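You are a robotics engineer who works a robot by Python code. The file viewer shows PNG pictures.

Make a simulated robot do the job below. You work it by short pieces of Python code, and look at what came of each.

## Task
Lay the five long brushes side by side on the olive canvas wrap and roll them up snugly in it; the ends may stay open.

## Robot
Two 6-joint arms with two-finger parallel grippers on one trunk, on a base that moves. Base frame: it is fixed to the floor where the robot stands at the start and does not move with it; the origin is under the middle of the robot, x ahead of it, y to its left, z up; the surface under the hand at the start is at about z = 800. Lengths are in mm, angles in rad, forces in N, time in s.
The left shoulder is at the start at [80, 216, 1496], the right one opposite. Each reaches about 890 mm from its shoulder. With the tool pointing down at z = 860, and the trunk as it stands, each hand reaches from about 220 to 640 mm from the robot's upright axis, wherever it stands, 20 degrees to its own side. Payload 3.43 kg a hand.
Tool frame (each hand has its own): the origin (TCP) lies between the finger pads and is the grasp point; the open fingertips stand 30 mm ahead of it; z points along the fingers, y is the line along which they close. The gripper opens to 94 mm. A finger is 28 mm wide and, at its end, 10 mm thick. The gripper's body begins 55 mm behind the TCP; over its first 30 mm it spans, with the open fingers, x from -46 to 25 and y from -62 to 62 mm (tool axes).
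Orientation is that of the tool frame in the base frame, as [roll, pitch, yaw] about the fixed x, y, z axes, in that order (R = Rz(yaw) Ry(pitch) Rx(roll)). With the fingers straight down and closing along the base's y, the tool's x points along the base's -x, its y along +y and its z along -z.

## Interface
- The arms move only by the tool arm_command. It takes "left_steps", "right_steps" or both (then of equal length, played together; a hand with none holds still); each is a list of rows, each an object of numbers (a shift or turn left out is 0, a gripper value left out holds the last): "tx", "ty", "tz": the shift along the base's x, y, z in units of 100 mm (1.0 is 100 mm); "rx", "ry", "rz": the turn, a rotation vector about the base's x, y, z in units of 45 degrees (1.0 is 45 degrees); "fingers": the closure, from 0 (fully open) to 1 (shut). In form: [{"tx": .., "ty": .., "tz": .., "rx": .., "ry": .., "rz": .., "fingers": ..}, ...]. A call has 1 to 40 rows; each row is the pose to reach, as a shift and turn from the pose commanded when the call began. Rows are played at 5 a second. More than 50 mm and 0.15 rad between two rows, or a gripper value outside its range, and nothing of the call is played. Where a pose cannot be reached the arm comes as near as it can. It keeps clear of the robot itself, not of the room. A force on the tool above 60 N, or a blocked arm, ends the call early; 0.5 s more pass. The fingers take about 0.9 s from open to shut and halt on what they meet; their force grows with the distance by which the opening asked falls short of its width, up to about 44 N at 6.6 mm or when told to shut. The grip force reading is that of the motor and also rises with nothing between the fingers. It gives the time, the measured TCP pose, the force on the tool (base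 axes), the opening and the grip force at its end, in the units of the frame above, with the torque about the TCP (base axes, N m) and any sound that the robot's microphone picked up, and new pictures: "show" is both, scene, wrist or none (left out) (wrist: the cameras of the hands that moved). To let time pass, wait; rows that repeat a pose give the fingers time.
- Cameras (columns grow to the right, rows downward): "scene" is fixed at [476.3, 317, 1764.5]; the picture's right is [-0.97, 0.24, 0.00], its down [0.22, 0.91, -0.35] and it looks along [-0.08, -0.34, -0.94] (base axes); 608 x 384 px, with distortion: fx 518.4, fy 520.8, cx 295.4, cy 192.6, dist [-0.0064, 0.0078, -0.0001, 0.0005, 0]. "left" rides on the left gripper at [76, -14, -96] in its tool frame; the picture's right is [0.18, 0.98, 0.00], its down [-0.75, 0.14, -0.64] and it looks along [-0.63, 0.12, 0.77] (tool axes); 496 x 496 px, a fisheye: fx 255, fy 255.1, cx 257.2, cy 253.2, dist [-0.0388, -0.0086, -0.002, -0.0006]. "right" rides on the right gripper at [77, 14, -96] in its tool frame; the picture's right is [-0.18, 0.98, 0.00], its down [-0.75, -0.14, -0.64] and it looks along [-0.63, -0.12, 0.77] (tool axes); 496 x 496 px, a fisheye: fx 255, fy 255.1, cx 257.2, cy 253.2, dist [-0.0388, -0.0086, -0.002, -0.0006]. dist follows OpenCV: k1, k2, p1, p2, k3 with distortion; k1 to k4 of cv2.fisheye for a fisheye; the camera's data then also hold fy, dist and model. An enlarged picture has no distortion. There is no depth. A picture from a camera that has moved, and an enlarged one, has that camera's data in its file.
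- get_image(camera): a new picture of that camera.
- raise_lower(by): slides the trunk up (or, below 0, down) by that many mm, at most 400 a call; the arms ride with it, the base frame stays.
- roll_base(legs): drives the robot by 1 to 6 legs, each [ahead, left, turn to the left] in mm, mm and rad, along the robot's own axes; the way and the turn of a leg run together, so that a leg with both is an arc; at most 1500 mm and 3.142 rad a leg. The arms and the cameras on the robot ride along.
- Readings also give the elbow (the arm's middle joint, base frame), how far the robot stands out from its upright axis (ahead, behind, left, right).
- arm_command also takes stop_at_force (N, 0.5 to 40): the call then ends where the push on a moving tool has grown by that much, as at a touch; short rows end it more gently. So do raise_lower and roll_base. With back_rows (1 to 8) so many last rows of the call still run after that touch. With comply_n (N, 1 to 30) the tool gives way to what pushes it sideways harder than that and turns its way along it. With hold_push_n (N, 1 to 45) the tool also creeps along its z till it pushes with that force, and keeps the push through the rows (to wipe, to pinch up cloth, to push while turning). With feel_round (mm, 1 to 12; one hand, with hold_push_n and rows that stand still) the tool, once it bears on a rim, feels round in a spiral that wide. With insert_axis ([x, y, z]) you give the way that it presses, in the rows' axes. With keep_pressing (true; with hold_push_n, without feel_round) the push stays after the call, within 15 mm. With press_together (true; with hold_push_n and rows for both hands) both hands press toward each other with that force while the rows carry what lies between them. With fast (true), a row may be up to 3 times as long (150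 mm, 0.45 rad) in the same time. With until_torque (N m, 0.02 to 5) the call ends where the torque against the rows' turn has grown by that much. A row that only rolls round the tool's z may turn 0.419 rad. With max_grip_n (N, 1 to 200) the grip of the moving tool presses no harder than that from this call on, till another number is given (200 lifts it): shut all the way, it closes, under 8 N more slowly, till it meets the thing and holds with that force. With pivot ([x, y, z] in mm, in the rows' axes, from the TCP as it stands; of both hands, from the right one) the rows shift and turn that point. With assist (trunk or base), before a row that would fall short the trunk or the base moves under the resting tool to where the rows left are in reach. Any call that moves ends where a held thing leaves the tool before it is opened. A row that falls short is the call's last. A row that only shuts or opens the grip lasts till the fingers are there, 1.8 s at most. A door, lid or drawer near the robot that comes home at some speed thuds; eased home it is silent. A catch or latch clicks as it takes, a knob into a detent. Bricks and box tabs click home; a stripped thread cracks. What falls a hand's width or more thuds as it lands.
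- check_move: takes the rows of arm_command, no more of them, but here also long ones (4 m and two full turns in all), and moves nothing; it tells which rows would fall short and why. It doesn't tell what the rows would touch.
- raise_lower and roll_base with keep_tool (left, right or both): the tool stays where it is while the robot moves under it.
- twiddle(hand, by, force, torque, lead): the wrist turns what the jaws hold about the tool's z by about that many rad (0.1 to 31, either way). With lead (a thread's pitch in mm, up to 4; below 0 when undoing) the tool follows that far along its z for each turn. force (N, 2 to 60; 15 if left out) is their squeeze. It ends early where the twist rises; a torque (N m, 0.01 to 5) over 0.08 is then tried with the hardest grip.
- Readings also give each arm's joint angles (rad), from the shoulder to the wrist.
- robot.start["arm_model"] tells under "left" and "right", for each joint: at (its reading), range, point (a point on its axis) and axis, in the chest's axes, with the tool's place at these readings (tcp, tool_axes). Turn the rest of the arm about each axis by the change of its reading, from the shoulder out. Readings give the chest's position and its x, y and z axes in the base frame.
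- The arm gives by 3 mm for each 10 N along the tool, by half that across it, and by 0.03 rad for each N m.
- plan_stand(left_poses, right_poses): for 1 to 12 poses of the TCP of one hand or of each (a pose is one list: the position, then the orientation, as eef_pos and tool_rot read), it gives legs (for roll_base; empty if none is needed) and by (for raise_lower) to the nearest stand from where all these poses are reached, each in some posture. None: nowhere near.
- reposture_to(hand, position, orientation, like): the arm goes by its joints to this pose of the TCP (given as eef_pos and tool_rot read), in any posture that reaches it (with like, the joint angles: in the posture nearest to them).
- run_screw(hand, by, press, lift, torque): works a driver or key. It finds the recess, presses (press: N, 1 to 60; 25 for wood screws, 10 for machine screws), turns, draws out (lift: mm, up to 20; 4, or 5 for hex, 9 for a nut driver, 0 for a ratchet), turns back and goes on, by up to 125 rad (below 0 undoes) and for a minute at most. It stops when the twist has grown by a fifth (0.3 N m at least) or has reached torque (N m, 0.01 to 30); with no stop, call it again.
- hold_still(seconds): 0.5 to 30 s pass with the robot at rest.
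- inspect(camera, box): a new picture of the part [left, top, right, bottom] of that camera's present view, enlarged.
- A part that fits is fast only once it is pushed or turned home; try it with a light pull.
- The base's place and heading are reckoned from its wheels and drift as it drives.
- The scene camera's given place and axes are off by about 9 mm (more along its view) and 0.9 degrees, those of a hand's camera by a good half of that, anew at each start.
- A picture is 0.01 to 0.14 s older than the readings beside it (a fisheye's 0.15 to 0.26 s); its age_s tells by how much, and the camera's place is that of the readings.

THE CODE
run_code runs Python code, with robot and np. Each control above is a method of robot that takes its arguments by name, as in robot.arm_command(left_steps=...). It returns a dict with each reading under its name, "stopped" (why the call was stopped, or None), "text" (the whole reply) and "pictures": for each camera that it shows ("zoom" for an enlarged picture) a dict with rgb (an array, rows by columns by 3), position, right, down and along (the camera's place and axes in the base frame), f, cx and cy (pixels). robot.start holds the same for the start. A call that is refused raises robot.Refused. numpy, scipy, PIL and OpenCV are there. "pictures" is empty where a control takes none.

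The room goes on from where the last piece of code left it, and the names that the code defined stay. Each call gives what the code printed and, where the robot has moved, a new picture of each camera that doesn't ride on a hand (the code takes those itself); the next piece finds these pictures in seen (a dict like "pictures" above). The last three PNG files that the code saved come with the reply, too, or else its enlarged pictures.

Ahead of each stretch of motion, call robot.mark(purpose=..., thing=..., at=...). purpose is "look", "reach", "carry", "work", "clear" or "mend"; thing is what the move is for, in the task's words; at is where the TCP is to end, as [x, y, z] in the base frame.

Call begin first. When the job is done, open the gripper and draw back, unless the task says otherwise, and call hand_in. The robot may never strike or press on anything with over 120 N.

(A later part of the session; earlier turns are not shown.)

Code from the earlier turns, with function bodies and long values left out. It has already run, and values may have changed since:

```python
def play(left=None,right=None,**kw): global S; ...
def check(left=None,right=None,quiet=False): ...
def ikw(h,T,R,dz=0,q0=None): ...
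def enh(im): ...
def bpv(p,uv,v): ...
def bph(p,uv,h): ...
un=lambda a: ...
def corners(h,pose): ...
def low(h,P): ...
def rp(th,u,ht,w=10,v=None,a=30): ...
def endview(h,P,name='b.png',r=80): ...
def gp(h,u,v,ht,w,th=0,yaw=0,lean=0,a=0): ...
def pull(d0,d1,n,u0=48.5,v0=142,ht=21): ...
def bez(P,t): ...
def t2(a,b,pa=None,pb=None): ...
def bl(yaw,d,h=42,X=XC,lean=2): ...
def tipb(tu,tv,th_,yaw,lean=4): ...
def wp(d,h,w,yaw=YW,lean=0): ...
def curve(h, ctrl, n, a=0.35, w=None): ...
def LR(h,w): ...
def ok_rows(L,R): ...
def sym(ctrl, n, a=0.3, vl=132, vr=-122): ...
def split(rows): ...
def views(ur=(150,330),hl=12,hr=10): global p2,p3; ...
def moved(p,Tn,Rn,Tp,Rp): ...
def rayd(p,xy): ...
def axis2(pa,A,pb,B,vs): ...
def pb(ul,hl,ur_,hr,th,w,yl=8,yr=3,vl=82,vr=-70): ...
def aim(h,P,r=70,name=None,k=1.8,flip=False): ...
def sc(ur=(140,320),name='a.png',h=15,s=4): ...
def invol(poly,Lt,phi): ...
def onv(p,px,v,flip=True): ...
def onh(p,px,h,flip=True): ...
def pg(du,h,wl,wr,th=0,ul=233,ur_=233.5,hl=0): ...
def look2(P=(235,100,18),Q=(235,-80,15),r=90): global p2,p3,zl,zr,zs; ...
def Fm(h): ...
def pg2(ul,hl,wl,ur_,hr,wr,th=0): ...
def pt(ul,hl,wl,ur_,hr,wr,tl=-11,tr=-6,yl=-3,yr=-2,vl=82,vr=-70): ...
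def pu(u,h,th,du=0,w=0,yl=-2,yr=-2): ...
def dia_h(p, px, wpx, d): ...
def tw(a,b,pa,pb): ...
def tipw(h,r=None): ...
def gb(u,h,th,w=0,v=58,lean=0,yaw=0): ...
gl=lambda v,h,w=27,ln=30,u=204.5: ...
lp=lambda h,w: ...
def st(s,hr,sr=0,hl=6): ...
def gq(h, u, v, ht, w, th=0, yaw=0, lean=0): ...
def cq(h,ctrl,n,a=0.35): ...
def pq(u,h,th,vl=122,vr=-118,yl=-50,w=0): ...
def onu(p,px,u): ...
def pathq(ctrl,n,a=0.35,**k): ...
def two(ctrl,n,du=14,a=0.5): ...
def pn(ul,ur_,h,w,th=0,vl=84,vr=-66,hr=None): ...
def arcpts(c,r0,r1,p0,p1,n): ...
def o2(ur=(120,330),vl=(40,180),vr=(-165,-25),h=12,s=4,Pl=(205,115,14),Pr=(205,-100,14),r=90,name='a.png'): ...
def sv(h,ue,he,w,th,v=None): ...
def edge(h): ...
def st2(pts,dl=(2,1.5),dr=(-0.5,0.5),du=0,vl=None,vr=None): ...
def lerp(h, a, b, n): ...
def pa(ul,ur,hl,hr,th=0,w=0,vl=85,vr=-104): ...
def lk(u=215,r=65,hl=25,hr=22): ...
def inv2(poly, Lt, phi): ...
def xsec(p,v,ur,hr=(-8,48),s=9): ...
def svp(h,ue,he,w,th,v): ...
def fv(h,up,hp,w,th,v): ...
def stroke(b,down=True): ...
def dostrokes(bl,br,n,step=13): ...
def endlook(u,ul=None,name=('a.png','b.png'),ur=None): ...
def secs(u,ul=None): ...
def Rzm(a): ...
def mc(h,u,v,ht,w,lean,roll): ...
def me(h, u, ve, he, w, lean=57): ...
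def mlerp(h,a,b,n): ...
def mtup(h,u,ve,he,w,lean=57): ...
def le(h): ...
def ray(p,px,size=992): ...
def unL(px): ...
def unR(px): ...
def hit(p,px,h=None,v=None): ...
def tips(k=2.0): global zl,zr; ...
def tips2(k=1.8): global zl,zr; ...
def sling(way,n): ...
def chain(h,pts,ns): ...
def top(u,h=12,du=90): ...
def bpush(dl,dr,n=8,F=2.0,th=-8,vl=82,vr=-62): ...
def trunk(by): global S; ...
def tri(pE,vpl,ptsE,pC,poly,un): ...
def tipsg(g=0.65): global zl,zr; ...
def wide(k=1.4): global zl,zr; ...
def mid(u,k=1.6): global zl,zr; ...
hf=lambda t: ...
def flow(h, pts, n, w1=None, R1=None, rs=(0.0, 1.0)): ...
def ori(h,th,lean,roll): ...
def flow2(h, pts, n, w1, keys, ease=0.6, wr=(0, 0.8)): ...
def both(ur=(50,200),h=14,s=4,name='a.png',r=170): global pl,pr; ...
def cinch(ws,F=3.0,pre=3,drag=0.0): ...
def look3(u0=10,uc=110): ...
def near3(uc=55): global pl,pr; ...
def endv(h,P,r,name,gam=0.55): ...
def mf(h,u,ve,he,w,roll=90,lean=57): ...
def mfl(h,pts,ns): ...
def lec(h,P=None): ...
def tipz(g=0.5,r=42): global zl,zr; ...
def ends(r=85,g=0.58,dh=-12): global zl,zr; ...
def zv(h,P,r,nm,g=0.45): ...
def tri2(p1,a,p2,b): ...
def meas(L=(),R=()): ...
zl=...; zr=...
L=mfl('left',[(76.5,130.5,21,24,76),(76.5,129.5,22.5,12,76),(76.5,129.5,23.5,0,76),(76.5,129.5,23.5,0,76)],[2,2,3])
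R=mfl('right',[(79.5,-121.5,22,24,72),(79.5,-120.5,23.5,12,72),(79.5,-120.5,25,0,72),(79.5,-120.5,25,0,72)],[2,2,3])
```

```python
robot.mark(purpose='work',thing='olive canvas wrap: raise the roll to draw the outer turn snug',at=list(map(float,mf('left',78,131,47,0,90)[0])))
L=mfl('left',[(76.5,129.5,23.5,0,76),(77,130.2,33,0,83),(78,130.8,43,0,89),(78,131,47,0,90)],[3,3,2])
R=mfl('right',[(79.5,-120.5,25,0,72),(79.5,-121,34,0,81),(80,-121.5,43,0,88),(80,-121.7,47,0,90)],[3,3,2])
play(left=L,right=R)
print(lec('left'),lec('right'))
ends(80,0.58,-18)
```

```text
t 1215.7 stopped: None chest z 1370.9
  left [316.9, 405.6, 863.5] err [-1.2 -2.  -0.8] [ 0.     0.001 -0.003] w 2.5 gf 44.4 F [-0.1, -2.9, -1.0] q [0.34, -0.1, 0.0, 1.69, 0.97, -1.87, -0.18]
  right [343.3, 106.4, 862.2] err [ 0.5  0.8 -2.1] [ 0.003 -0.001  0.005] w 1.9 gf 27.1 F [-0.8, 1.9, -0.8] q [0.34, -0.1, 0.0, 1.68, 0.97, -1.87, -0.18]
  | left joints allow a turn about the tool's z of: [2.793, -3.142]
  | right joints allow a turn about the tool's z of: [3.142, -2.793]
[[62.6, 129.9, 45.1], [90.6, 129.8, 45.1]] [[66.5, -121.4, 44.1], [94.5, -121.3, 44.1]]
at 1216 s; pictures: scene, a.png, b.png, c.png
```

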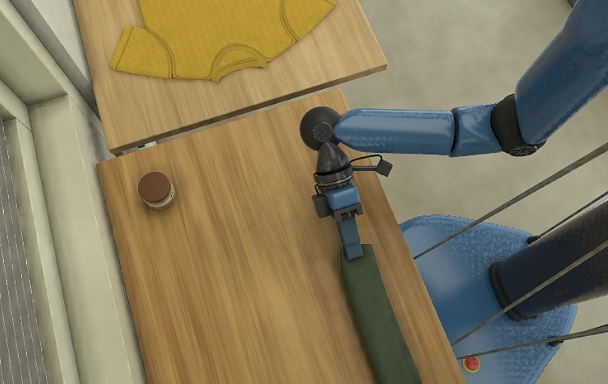

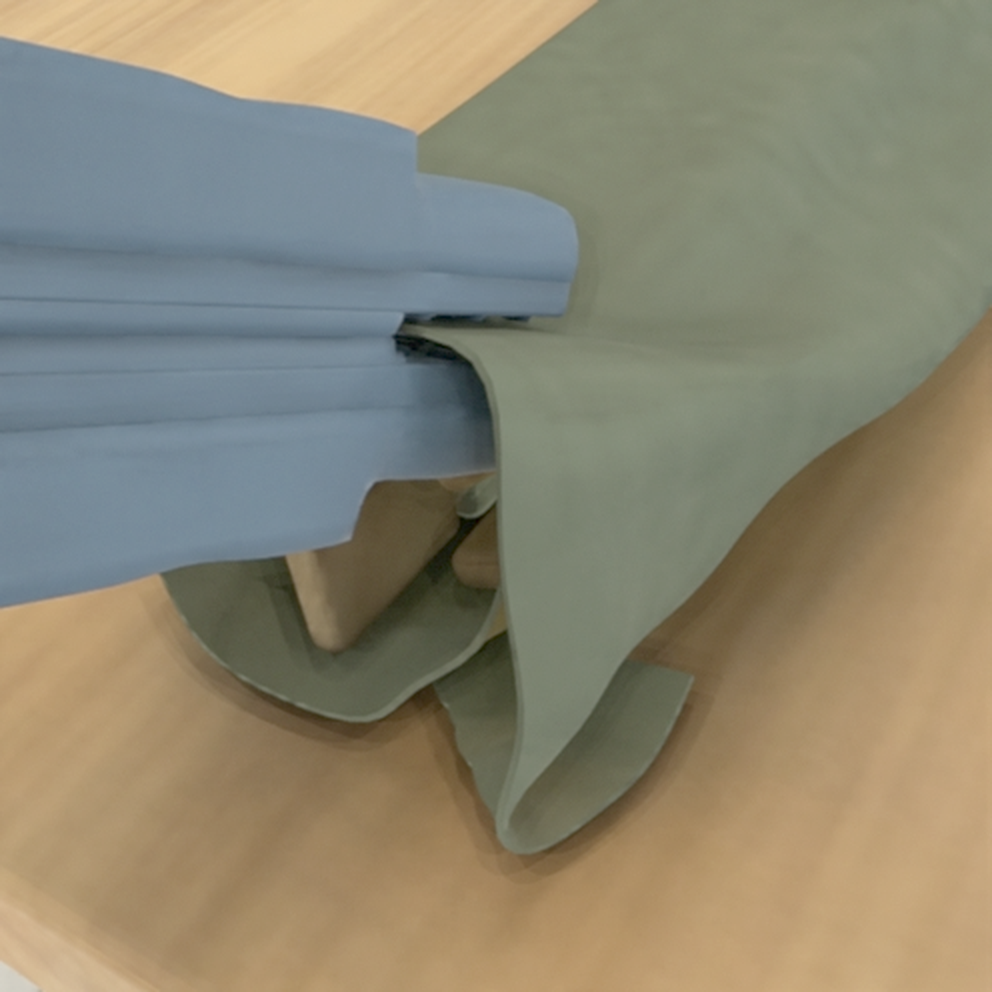

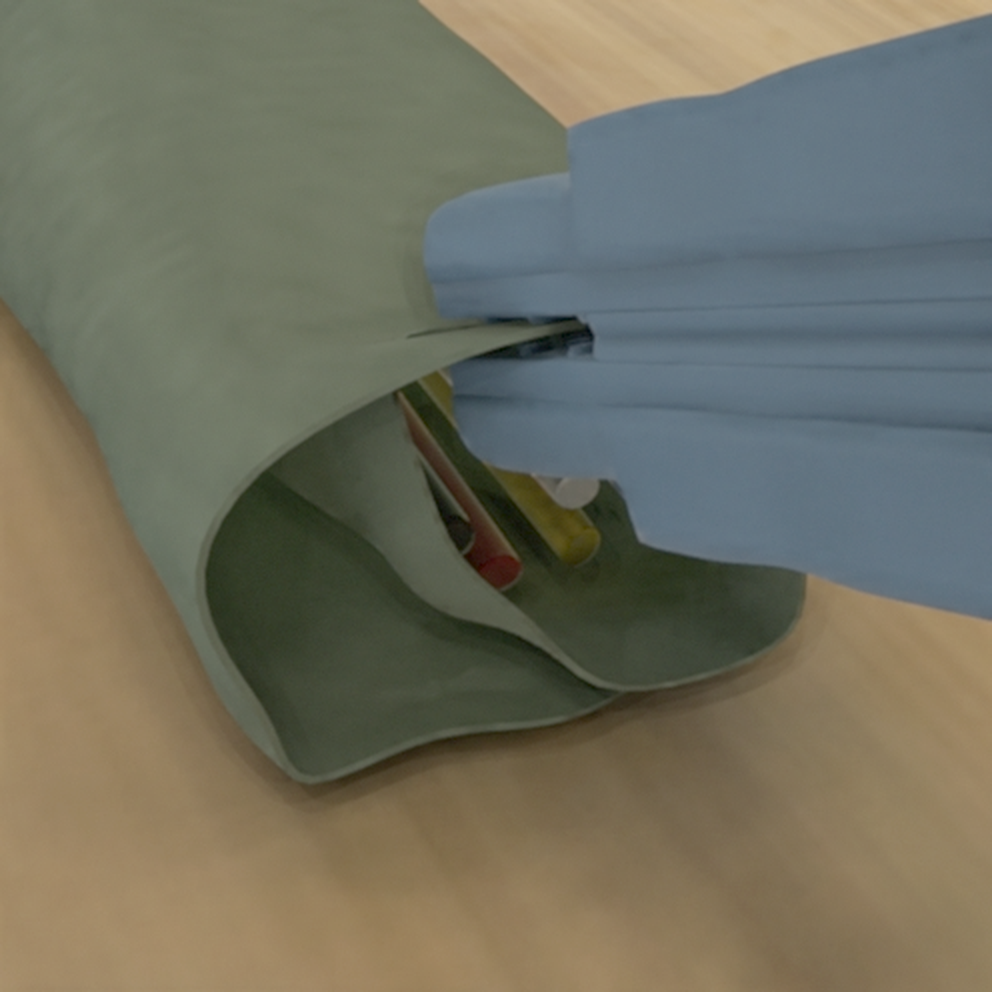

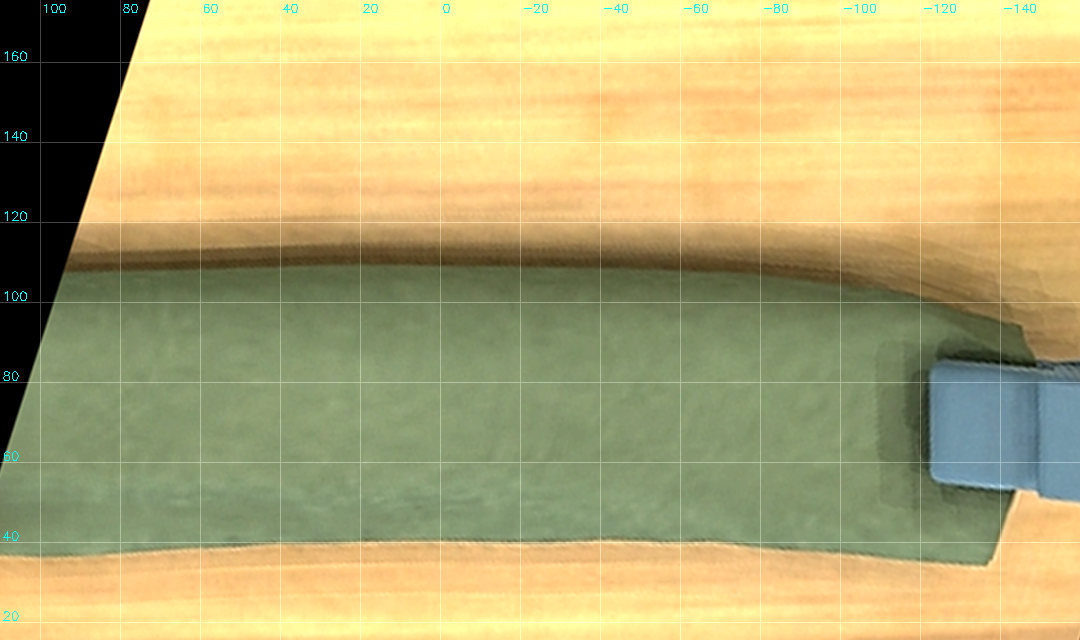

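```python
robot.mark(purpose='work',thing='olive canvas wrap: draw the outer turn snug',at=list(map(float,mf('left',52,130,60,0,102)[0])))
pts=sling([(0,47),(-3,55),(-12,60),(-26,60)],10)
L=[];R=[]
for i,(du,he) in enumerate(pts):
    s=(i+1)/len(pts); ro=90+12*s
    L.append(mf('left',78+du,131-1.0*s,he,0,ro)); R.append(mf('right',80+du-1.5*s,-121.7+0.8*s,he+0.5*s,0,ro))
print(check(left=L,right=R,quiet=True))
play(left=L,right=R)
print(lec('left'),lec('right'))
ends(85,0.58,-28)
```

```text
True
t 1218.3 stopped: None chest z 1370.9
  left [291.9, 402.6, 876.0] err [-0.3 -2.  -1.3] [-0.001  0.003 -0.001] w 2.5 gf 43.9 F [0.7, -2.9, -0.6] q [0.36, -0.18, 0.0, 1.8, 0.98, -1.91, 0.05]
  right [314.4, 105.3, 876.8] err [-0.9  1.  -1. ] [0.007 0.001 0.   ] w 1.9 gf 27.0 F [0.1, 2.7, -0.5] q [0.38, -0.17, 0.0, 1.79, 0.98, -1.92, 0.04]
  | left joints allow a turn about the tool's z of: [2.967, -2.967]
  | right joints allow a turn about the tool's z of: [2.967, -2.967]
[[37.5, 127.1, 60.1], [64.9, 130.2, 55.2]] [[37.8, -118.6, 61.3], [65.1, -121.8, 56.4]]
at 1219 s; pictures: scene, a.png, b.png, c.png
```

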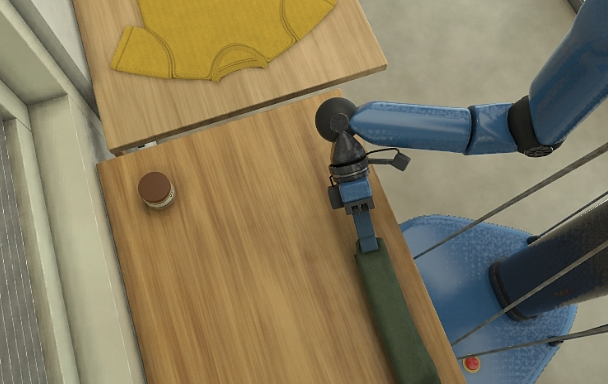

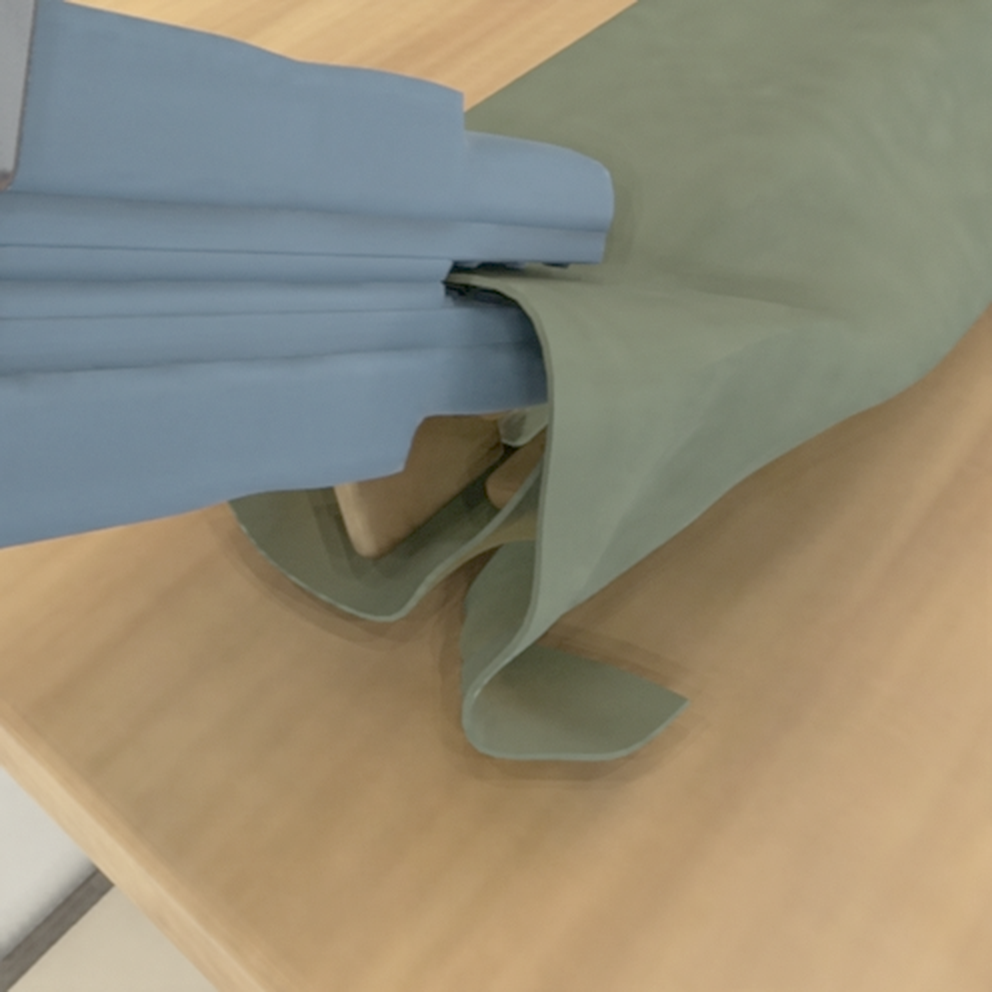

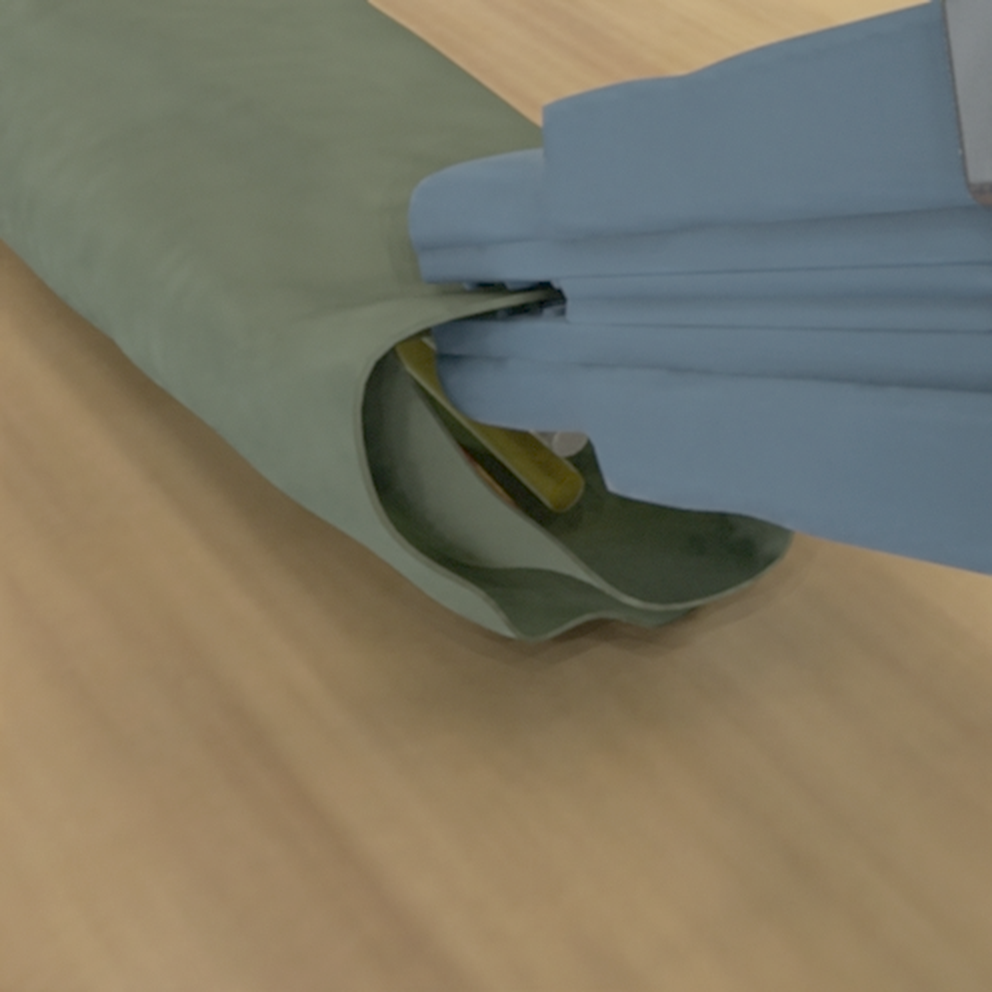

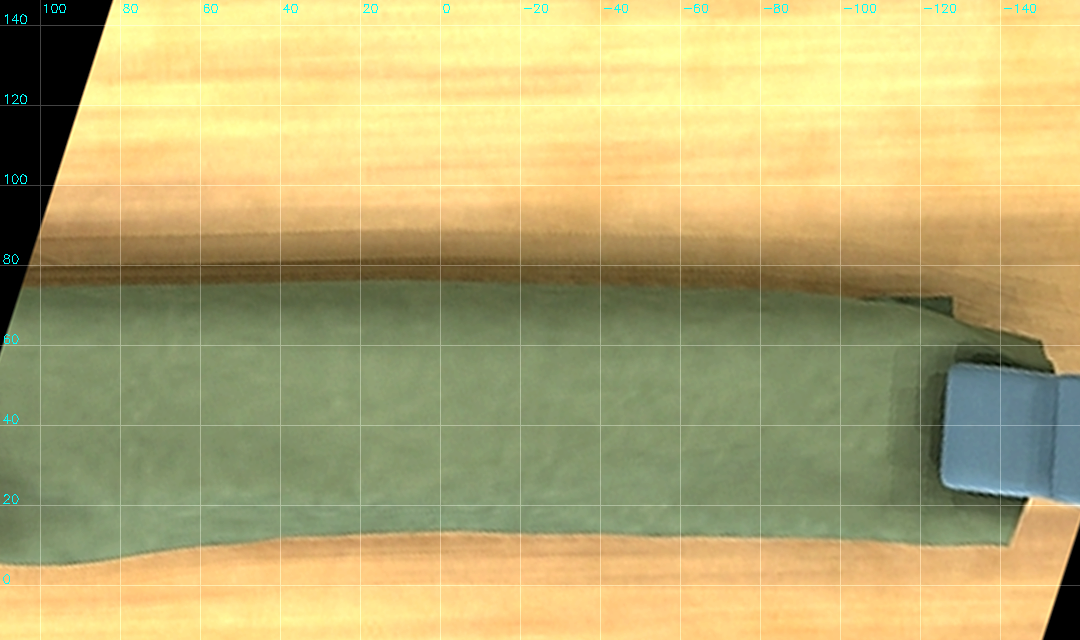

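```python
for px in [(688,702),(620,757),(500,758),(465,715),(545,648),(385,620),(465,600)]:
    print(px,hit(zl,unL(px),h=1))
for px in [(530,640),(660,627),(690,612)]:
    print(px,hit(zr,unR(px),h=1))
mid(45)
```

```text
(688, 702) [ 19.5 122.3   1. ]
(620, 757) [ 21.5 134.1   1. ]
(500, 758) [ 32.2 143.8   1. ]
(465, 715) [ 39.1 142.    1. ]
(545, 648) [ 37.5 127.5   1. ]
(385, 620) [ 56.3 138.    1. ]
(465, 600) [ 50.2 128.5   1. ]
(530, 640) [  44.7 -121.9    1. ]
(660, 627) [  58.9 -131.4    1. ]
(690, 612) [  63.6 -132.2    1. ]
at 1219 s; pictures: a.png, b.png, c.png
```

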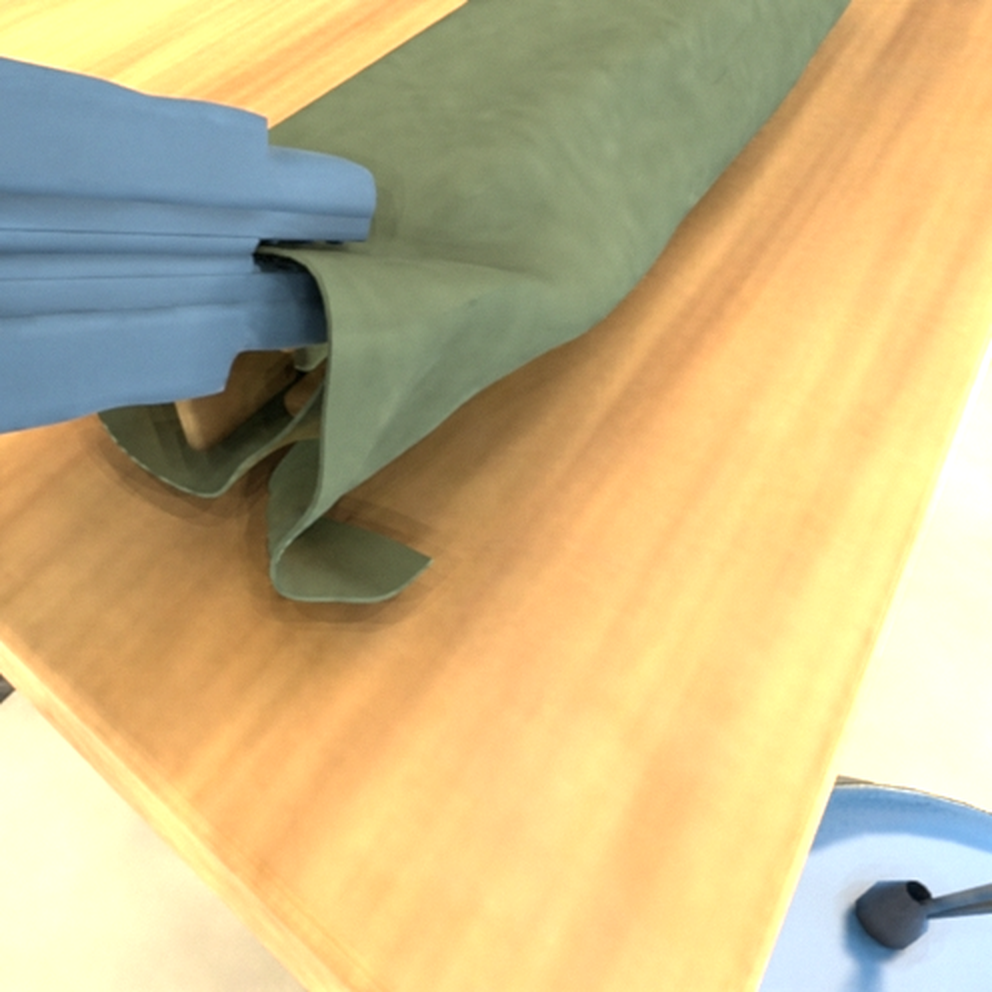

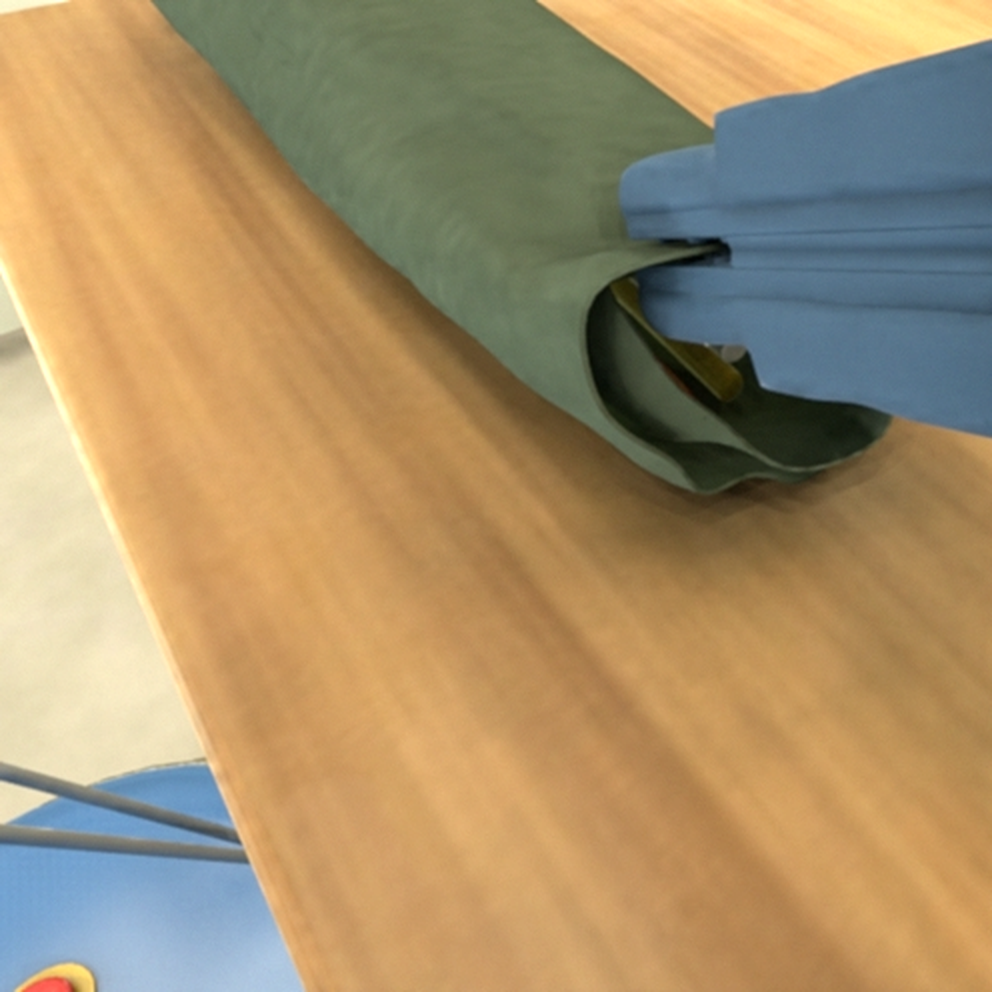

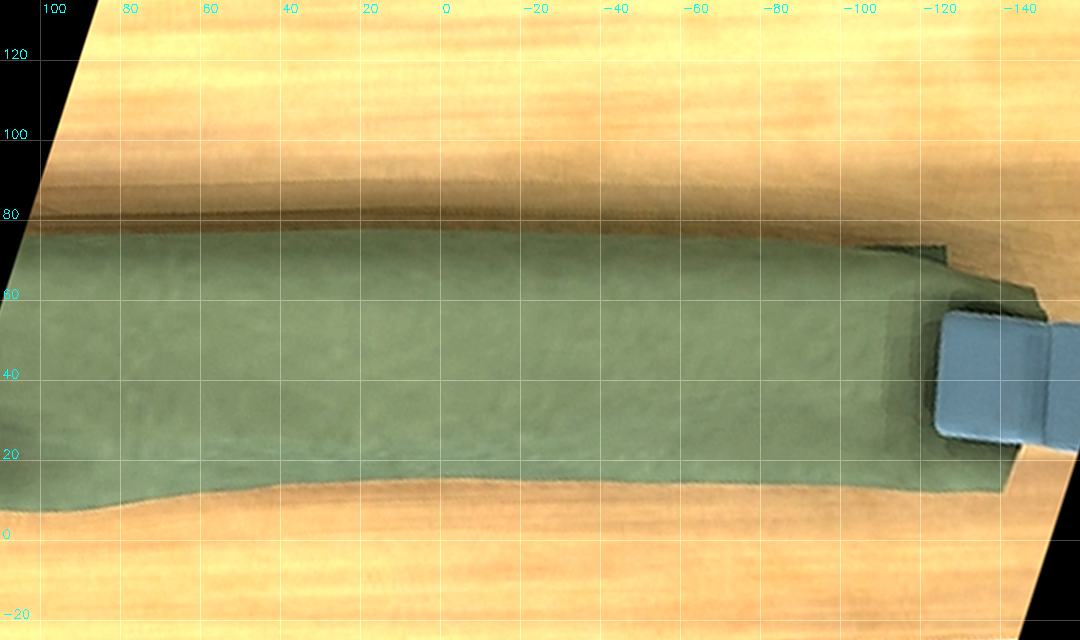

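```python
robot.mark(purpose='carry',thing='olive canvas roll: set it down on its seam',at=list(map(float,mf('left',53,130,38,0,96)[0])))
L=mfl('left',[(52,130,60,0,102),(51.5,130,56,0,102),(52,130,46,0,100),(53,130,40,0,97),(53,130,38,0,96)],[2,3,2,1])
R=mfl('right',[(52.5,-120.9,60.5,0,102),(52,-120.9,56,0,102),(52.5,-120.9,45,0,100),(53.5,-120.9,37,0,97),(53.5,-120.9,34,0,96)],[2,3,2,1])
play(left=L,right=R)
print(lec('left'),lec('right'))
ends(85,0.58,-16)
```

```text
t 1220.6 stopped: None chest z 1370.9
  left [292.6, 403.3, 854.3] err [-0.6 -1.4 -1. ] [-0.009  0.002  0.003] w 2.5 gf 44.1 F [0.4, -2.4, 0.1] q [0.37, -0.17, 0.0, 1.72, 0.96, -1.87, -0.11]
  right [315.7, 103.9, 848.8] err [-0.6 -0.5 -2.5] [0.01  0.004 0.002] w 1.9 gf 27.0 F [-0.4, 2.6, -0.3] q [0.38, -0.16, 0.0, 1.7, 0.96, -1.87, -0.13]
  | left joints allow a turn about the tool's z of: [2.793, -2.967]
  | right joints allow a turn about the tool's z of: [3.142, -2.793]
[[38.3, 128.4, 37.4], [66.1, 130.0, 34.9]] [[38.7, -120.9, 32.2], [66.6, -122.4, 29.6]]
at 1221 s; pictures: scene, a.png, b.png, c.png
```

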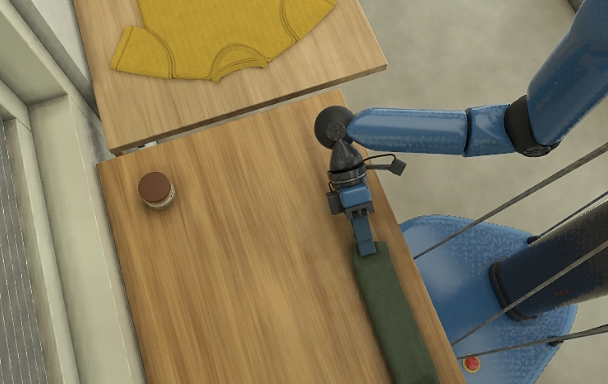

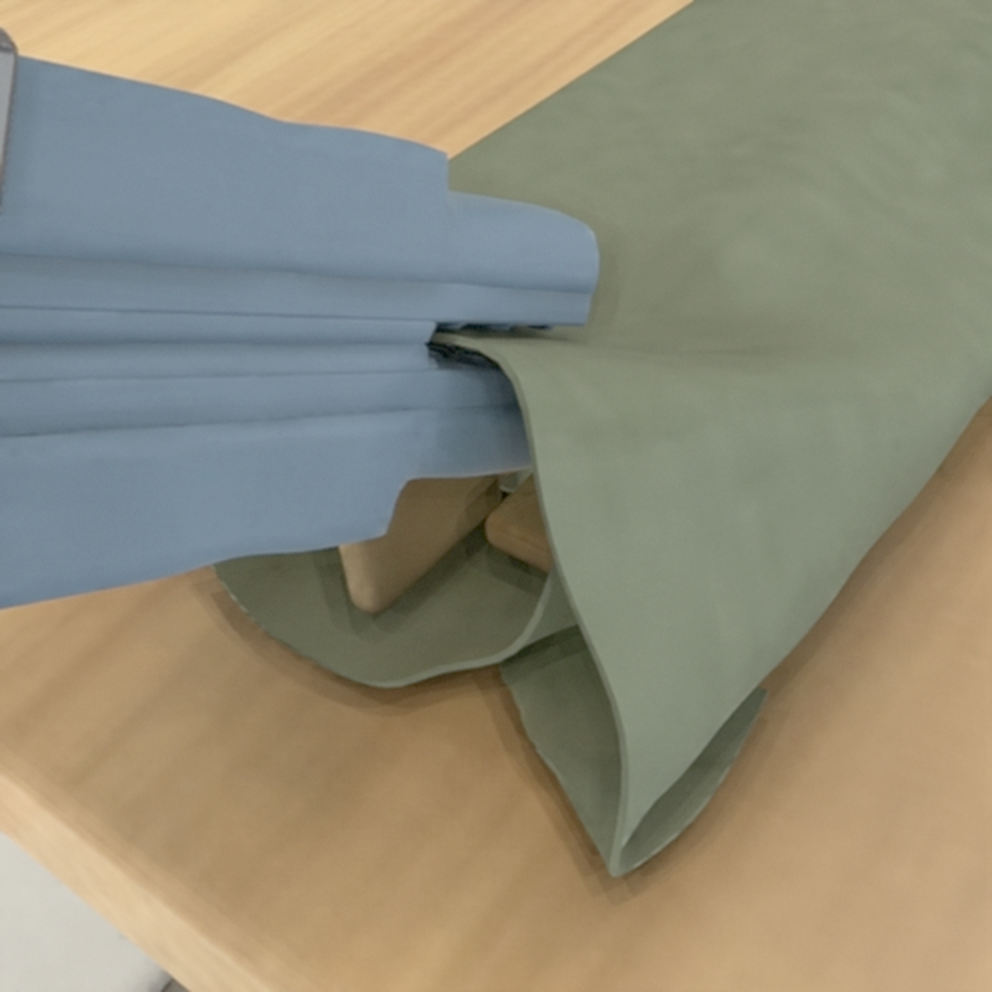

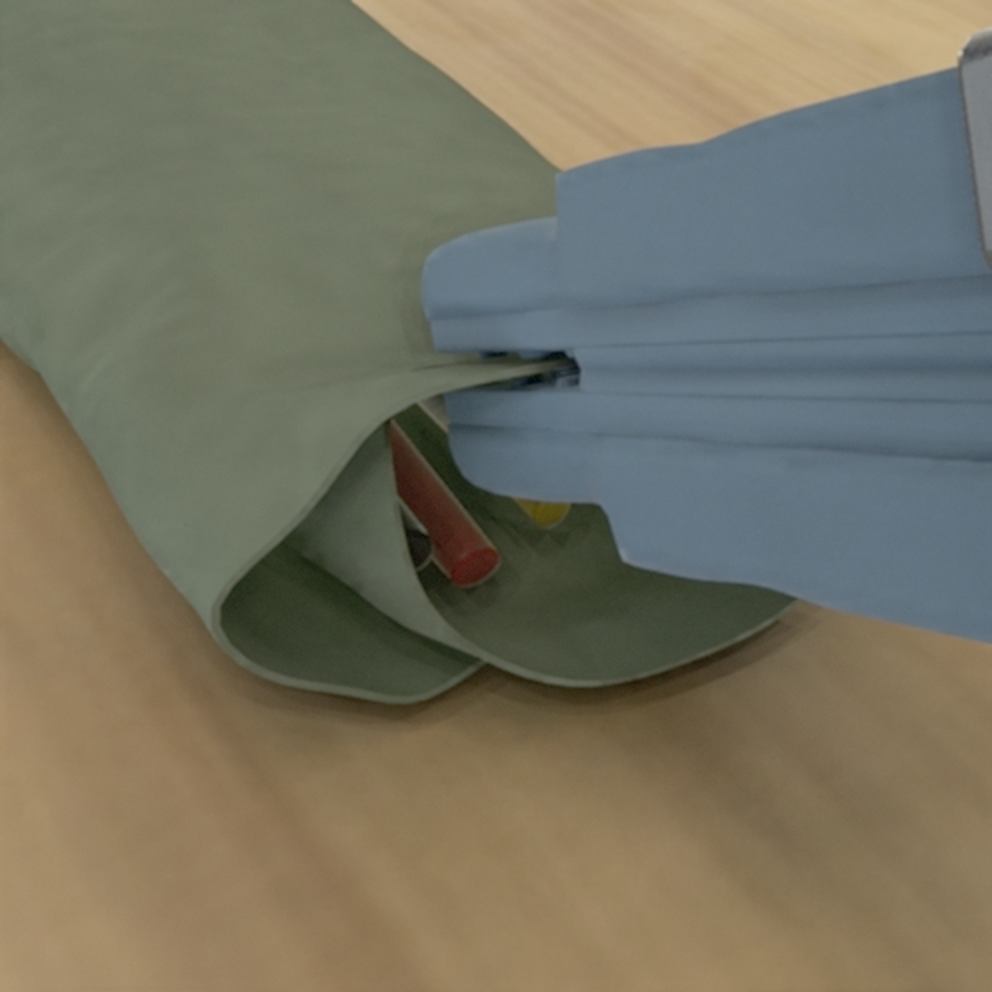

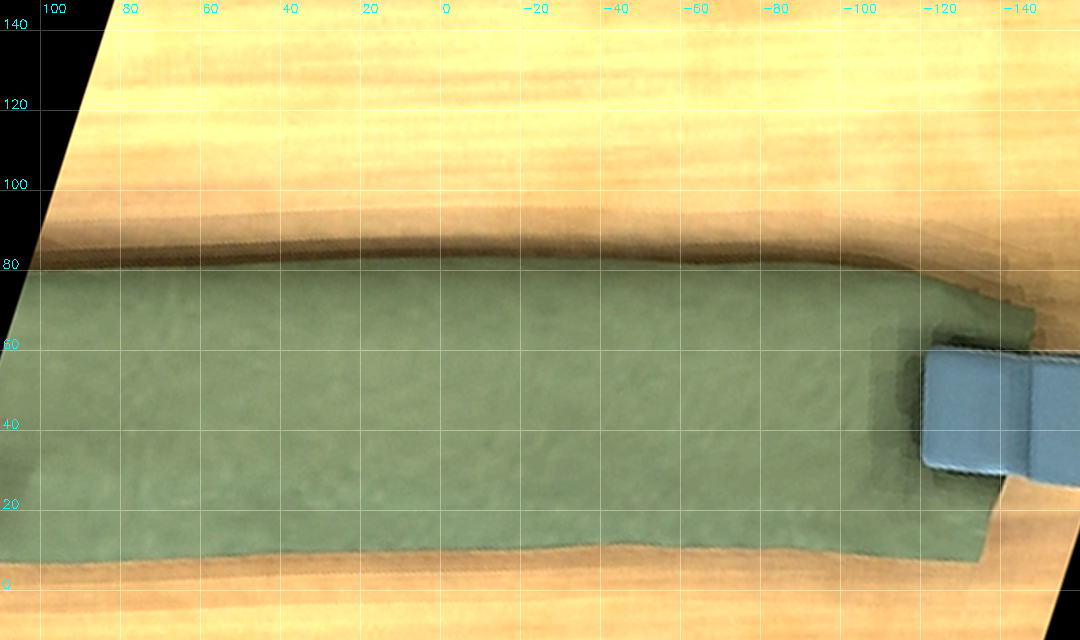

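```python
for px,v in [((218,620),-129),((405,540),-127),((440,620),-131),((410,700),-126),((580,685),-137),((795,600),-140)]:
    print('R',px,hit(zr,unR(px),v=v),hit(zr,unR(px),h=1))
for px,v in [((620,872),146),((550,590),138),((390,687),140),((505,660),138),((765,690),125)]:
    print('L',px,hit(zl,unL(px),v=v),hit(zl,unL(px),h=1))
print('red tail',hit(zr,unR((477,567)),h=6),'yellow',hit(zr,unR((548,515)),h=6))
mid(45)
```

```text
R (218, 620) [  12.8 -129.    20.6] [  17.8 -110.4    1. ]
R (405, 540) [  31.6 -127.    19.1] [  39.8 -109.8    1. ]
R (440, 620) [  33.  -131.    10.3] [  37.1 -123.3    1. ]
R (410, 700) [  31.8 -126.    -6.2] [  29.2 -131.4    1. ]
R (580, 685) [  46.6 -137.    -2.9] [  44.7 -139.6    1. ]
R (795, 600) [  76.7 -140.    -4. ] [  72.9 -143.2    1. ]
L (620, 872) [ 21.  146.   -9.9] [ 17.5 151.8   1. ]
L (550, 590) [ 33.5 138.   18.6] [ 43.  124.6   1. ]
L (390, 687) [ 57.4 140.  -11.6] [ 49.9 147.2   1. ]
L (505, 660) [ 40.2 138.    3.3] [ 41.4 136.5   1. ]
L (765, 690) [ 15.8 125.    2.2] [ 16.2 124.1   1. ]
red tail [  42.1 -122.6    6. ] yellow [  53.2 -119.5    6. ]
at 1221 s; pictures: a.png, b.png, c.png
```

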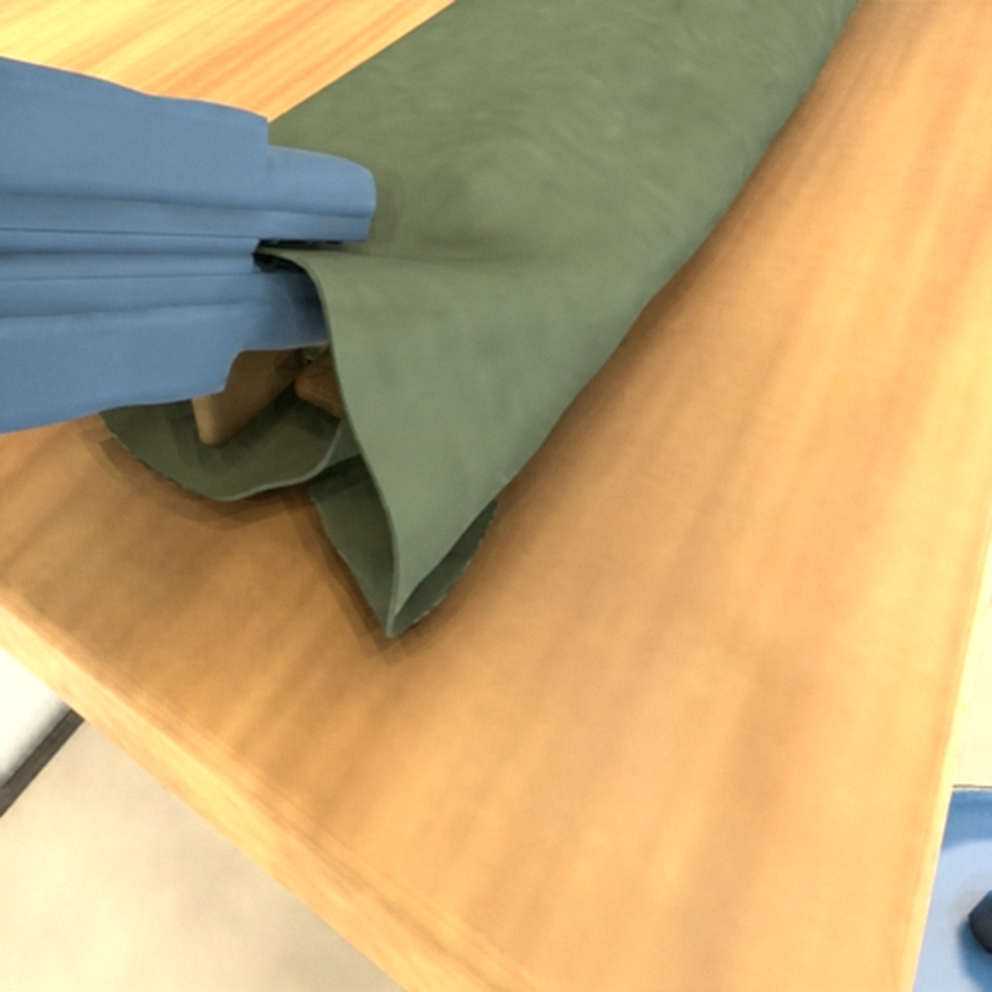

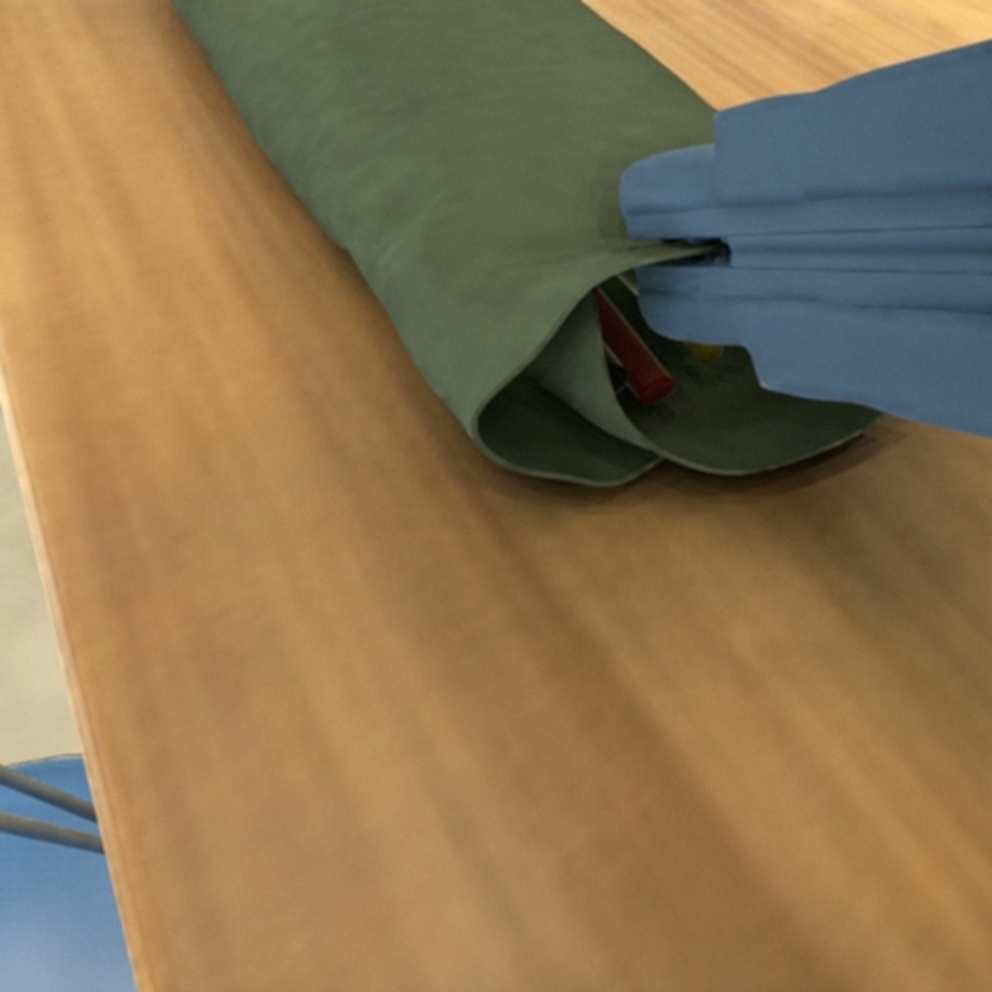

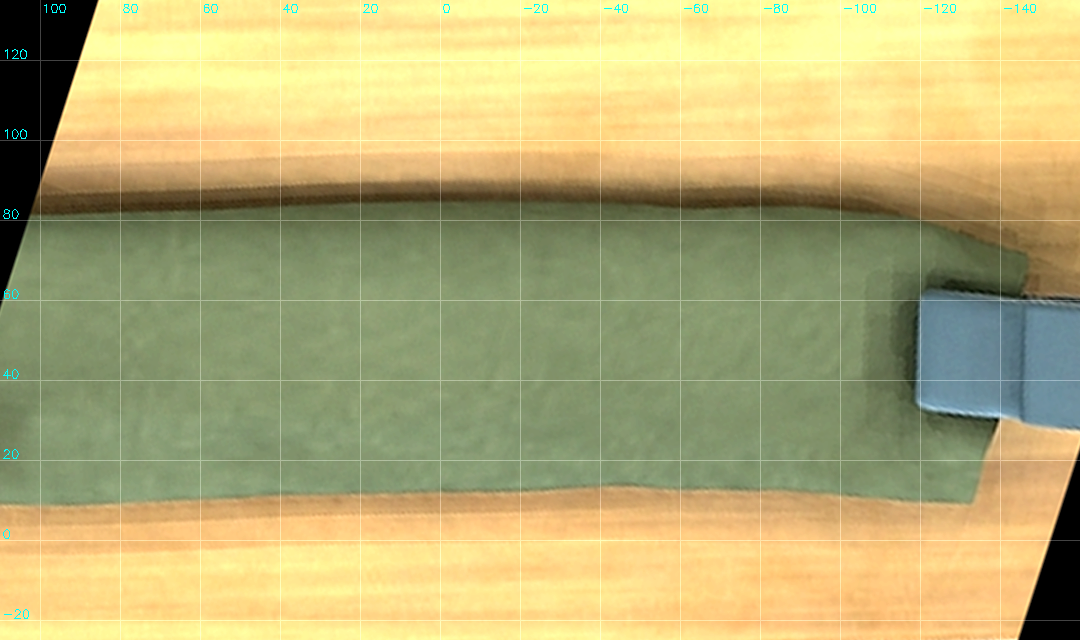

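```python
robot.mark(purpose='work',thing='olive canvas wrap: take up the slack of the outer turn',at=list(map(float,mf('left',34,130,49,0,100)[0])))
L=mfl('left',[(53,130,38,0,96),(51,130,44,0,98),(46,130,48,0,100),(37,130,49,0,100),(34,130,49,0,100)],[2,2,3,2])
R=mfl('right',[(53.5,-120.9,34,0,96),(51.5,-120.7,42,0,98),(46.5,-120.5,48,0,100),(37.5,-120.5,49,0,100),(34.5,-120.5,49,0,100)],[2,2,3,2])
print(check(left=L,right=R,quiet=True))
play(left=L,right=R)
print(lec('left'),lec('right'))
ends(85,0.58,-24)
```

```text
True
t 1223.1 stopped: None chest z 1370.9
  left [272.9, 401.8, 864.6] err [-1.4 -1.5 -1.7] [-0.005  0.    -0.006] w 2.5 gf 44.3 F [0.1, -2.2, -0.6] q [0.39, -0.22, 0.0, 1.8, 0.96, -1.91, -0.04]
  right [296.2, 104.1, 865.7] err [-1.1  0.8 -0.6] [ 0.011 -0.002  0.006] w 1.9 gf 26.7 F [-1.1, 1.9, -0.1] q [0.4, -0.22, 0.0, 1.79, 0.97, -1.91, -0.05]
  | left joints allow a turn about the tool's z of: [2.967, -2.967]
  | right joints allow a turn about the tool's z of: [2.967, -2.967]
[[18.4, 128.0, 48.4], [46.0, 130.5, 44.3]] [[19.4, -118.8, 49.8], [47.0, -121.2, 45.8]]
at 1223 s; pictures: scene, a.png, b.png, c.png
```

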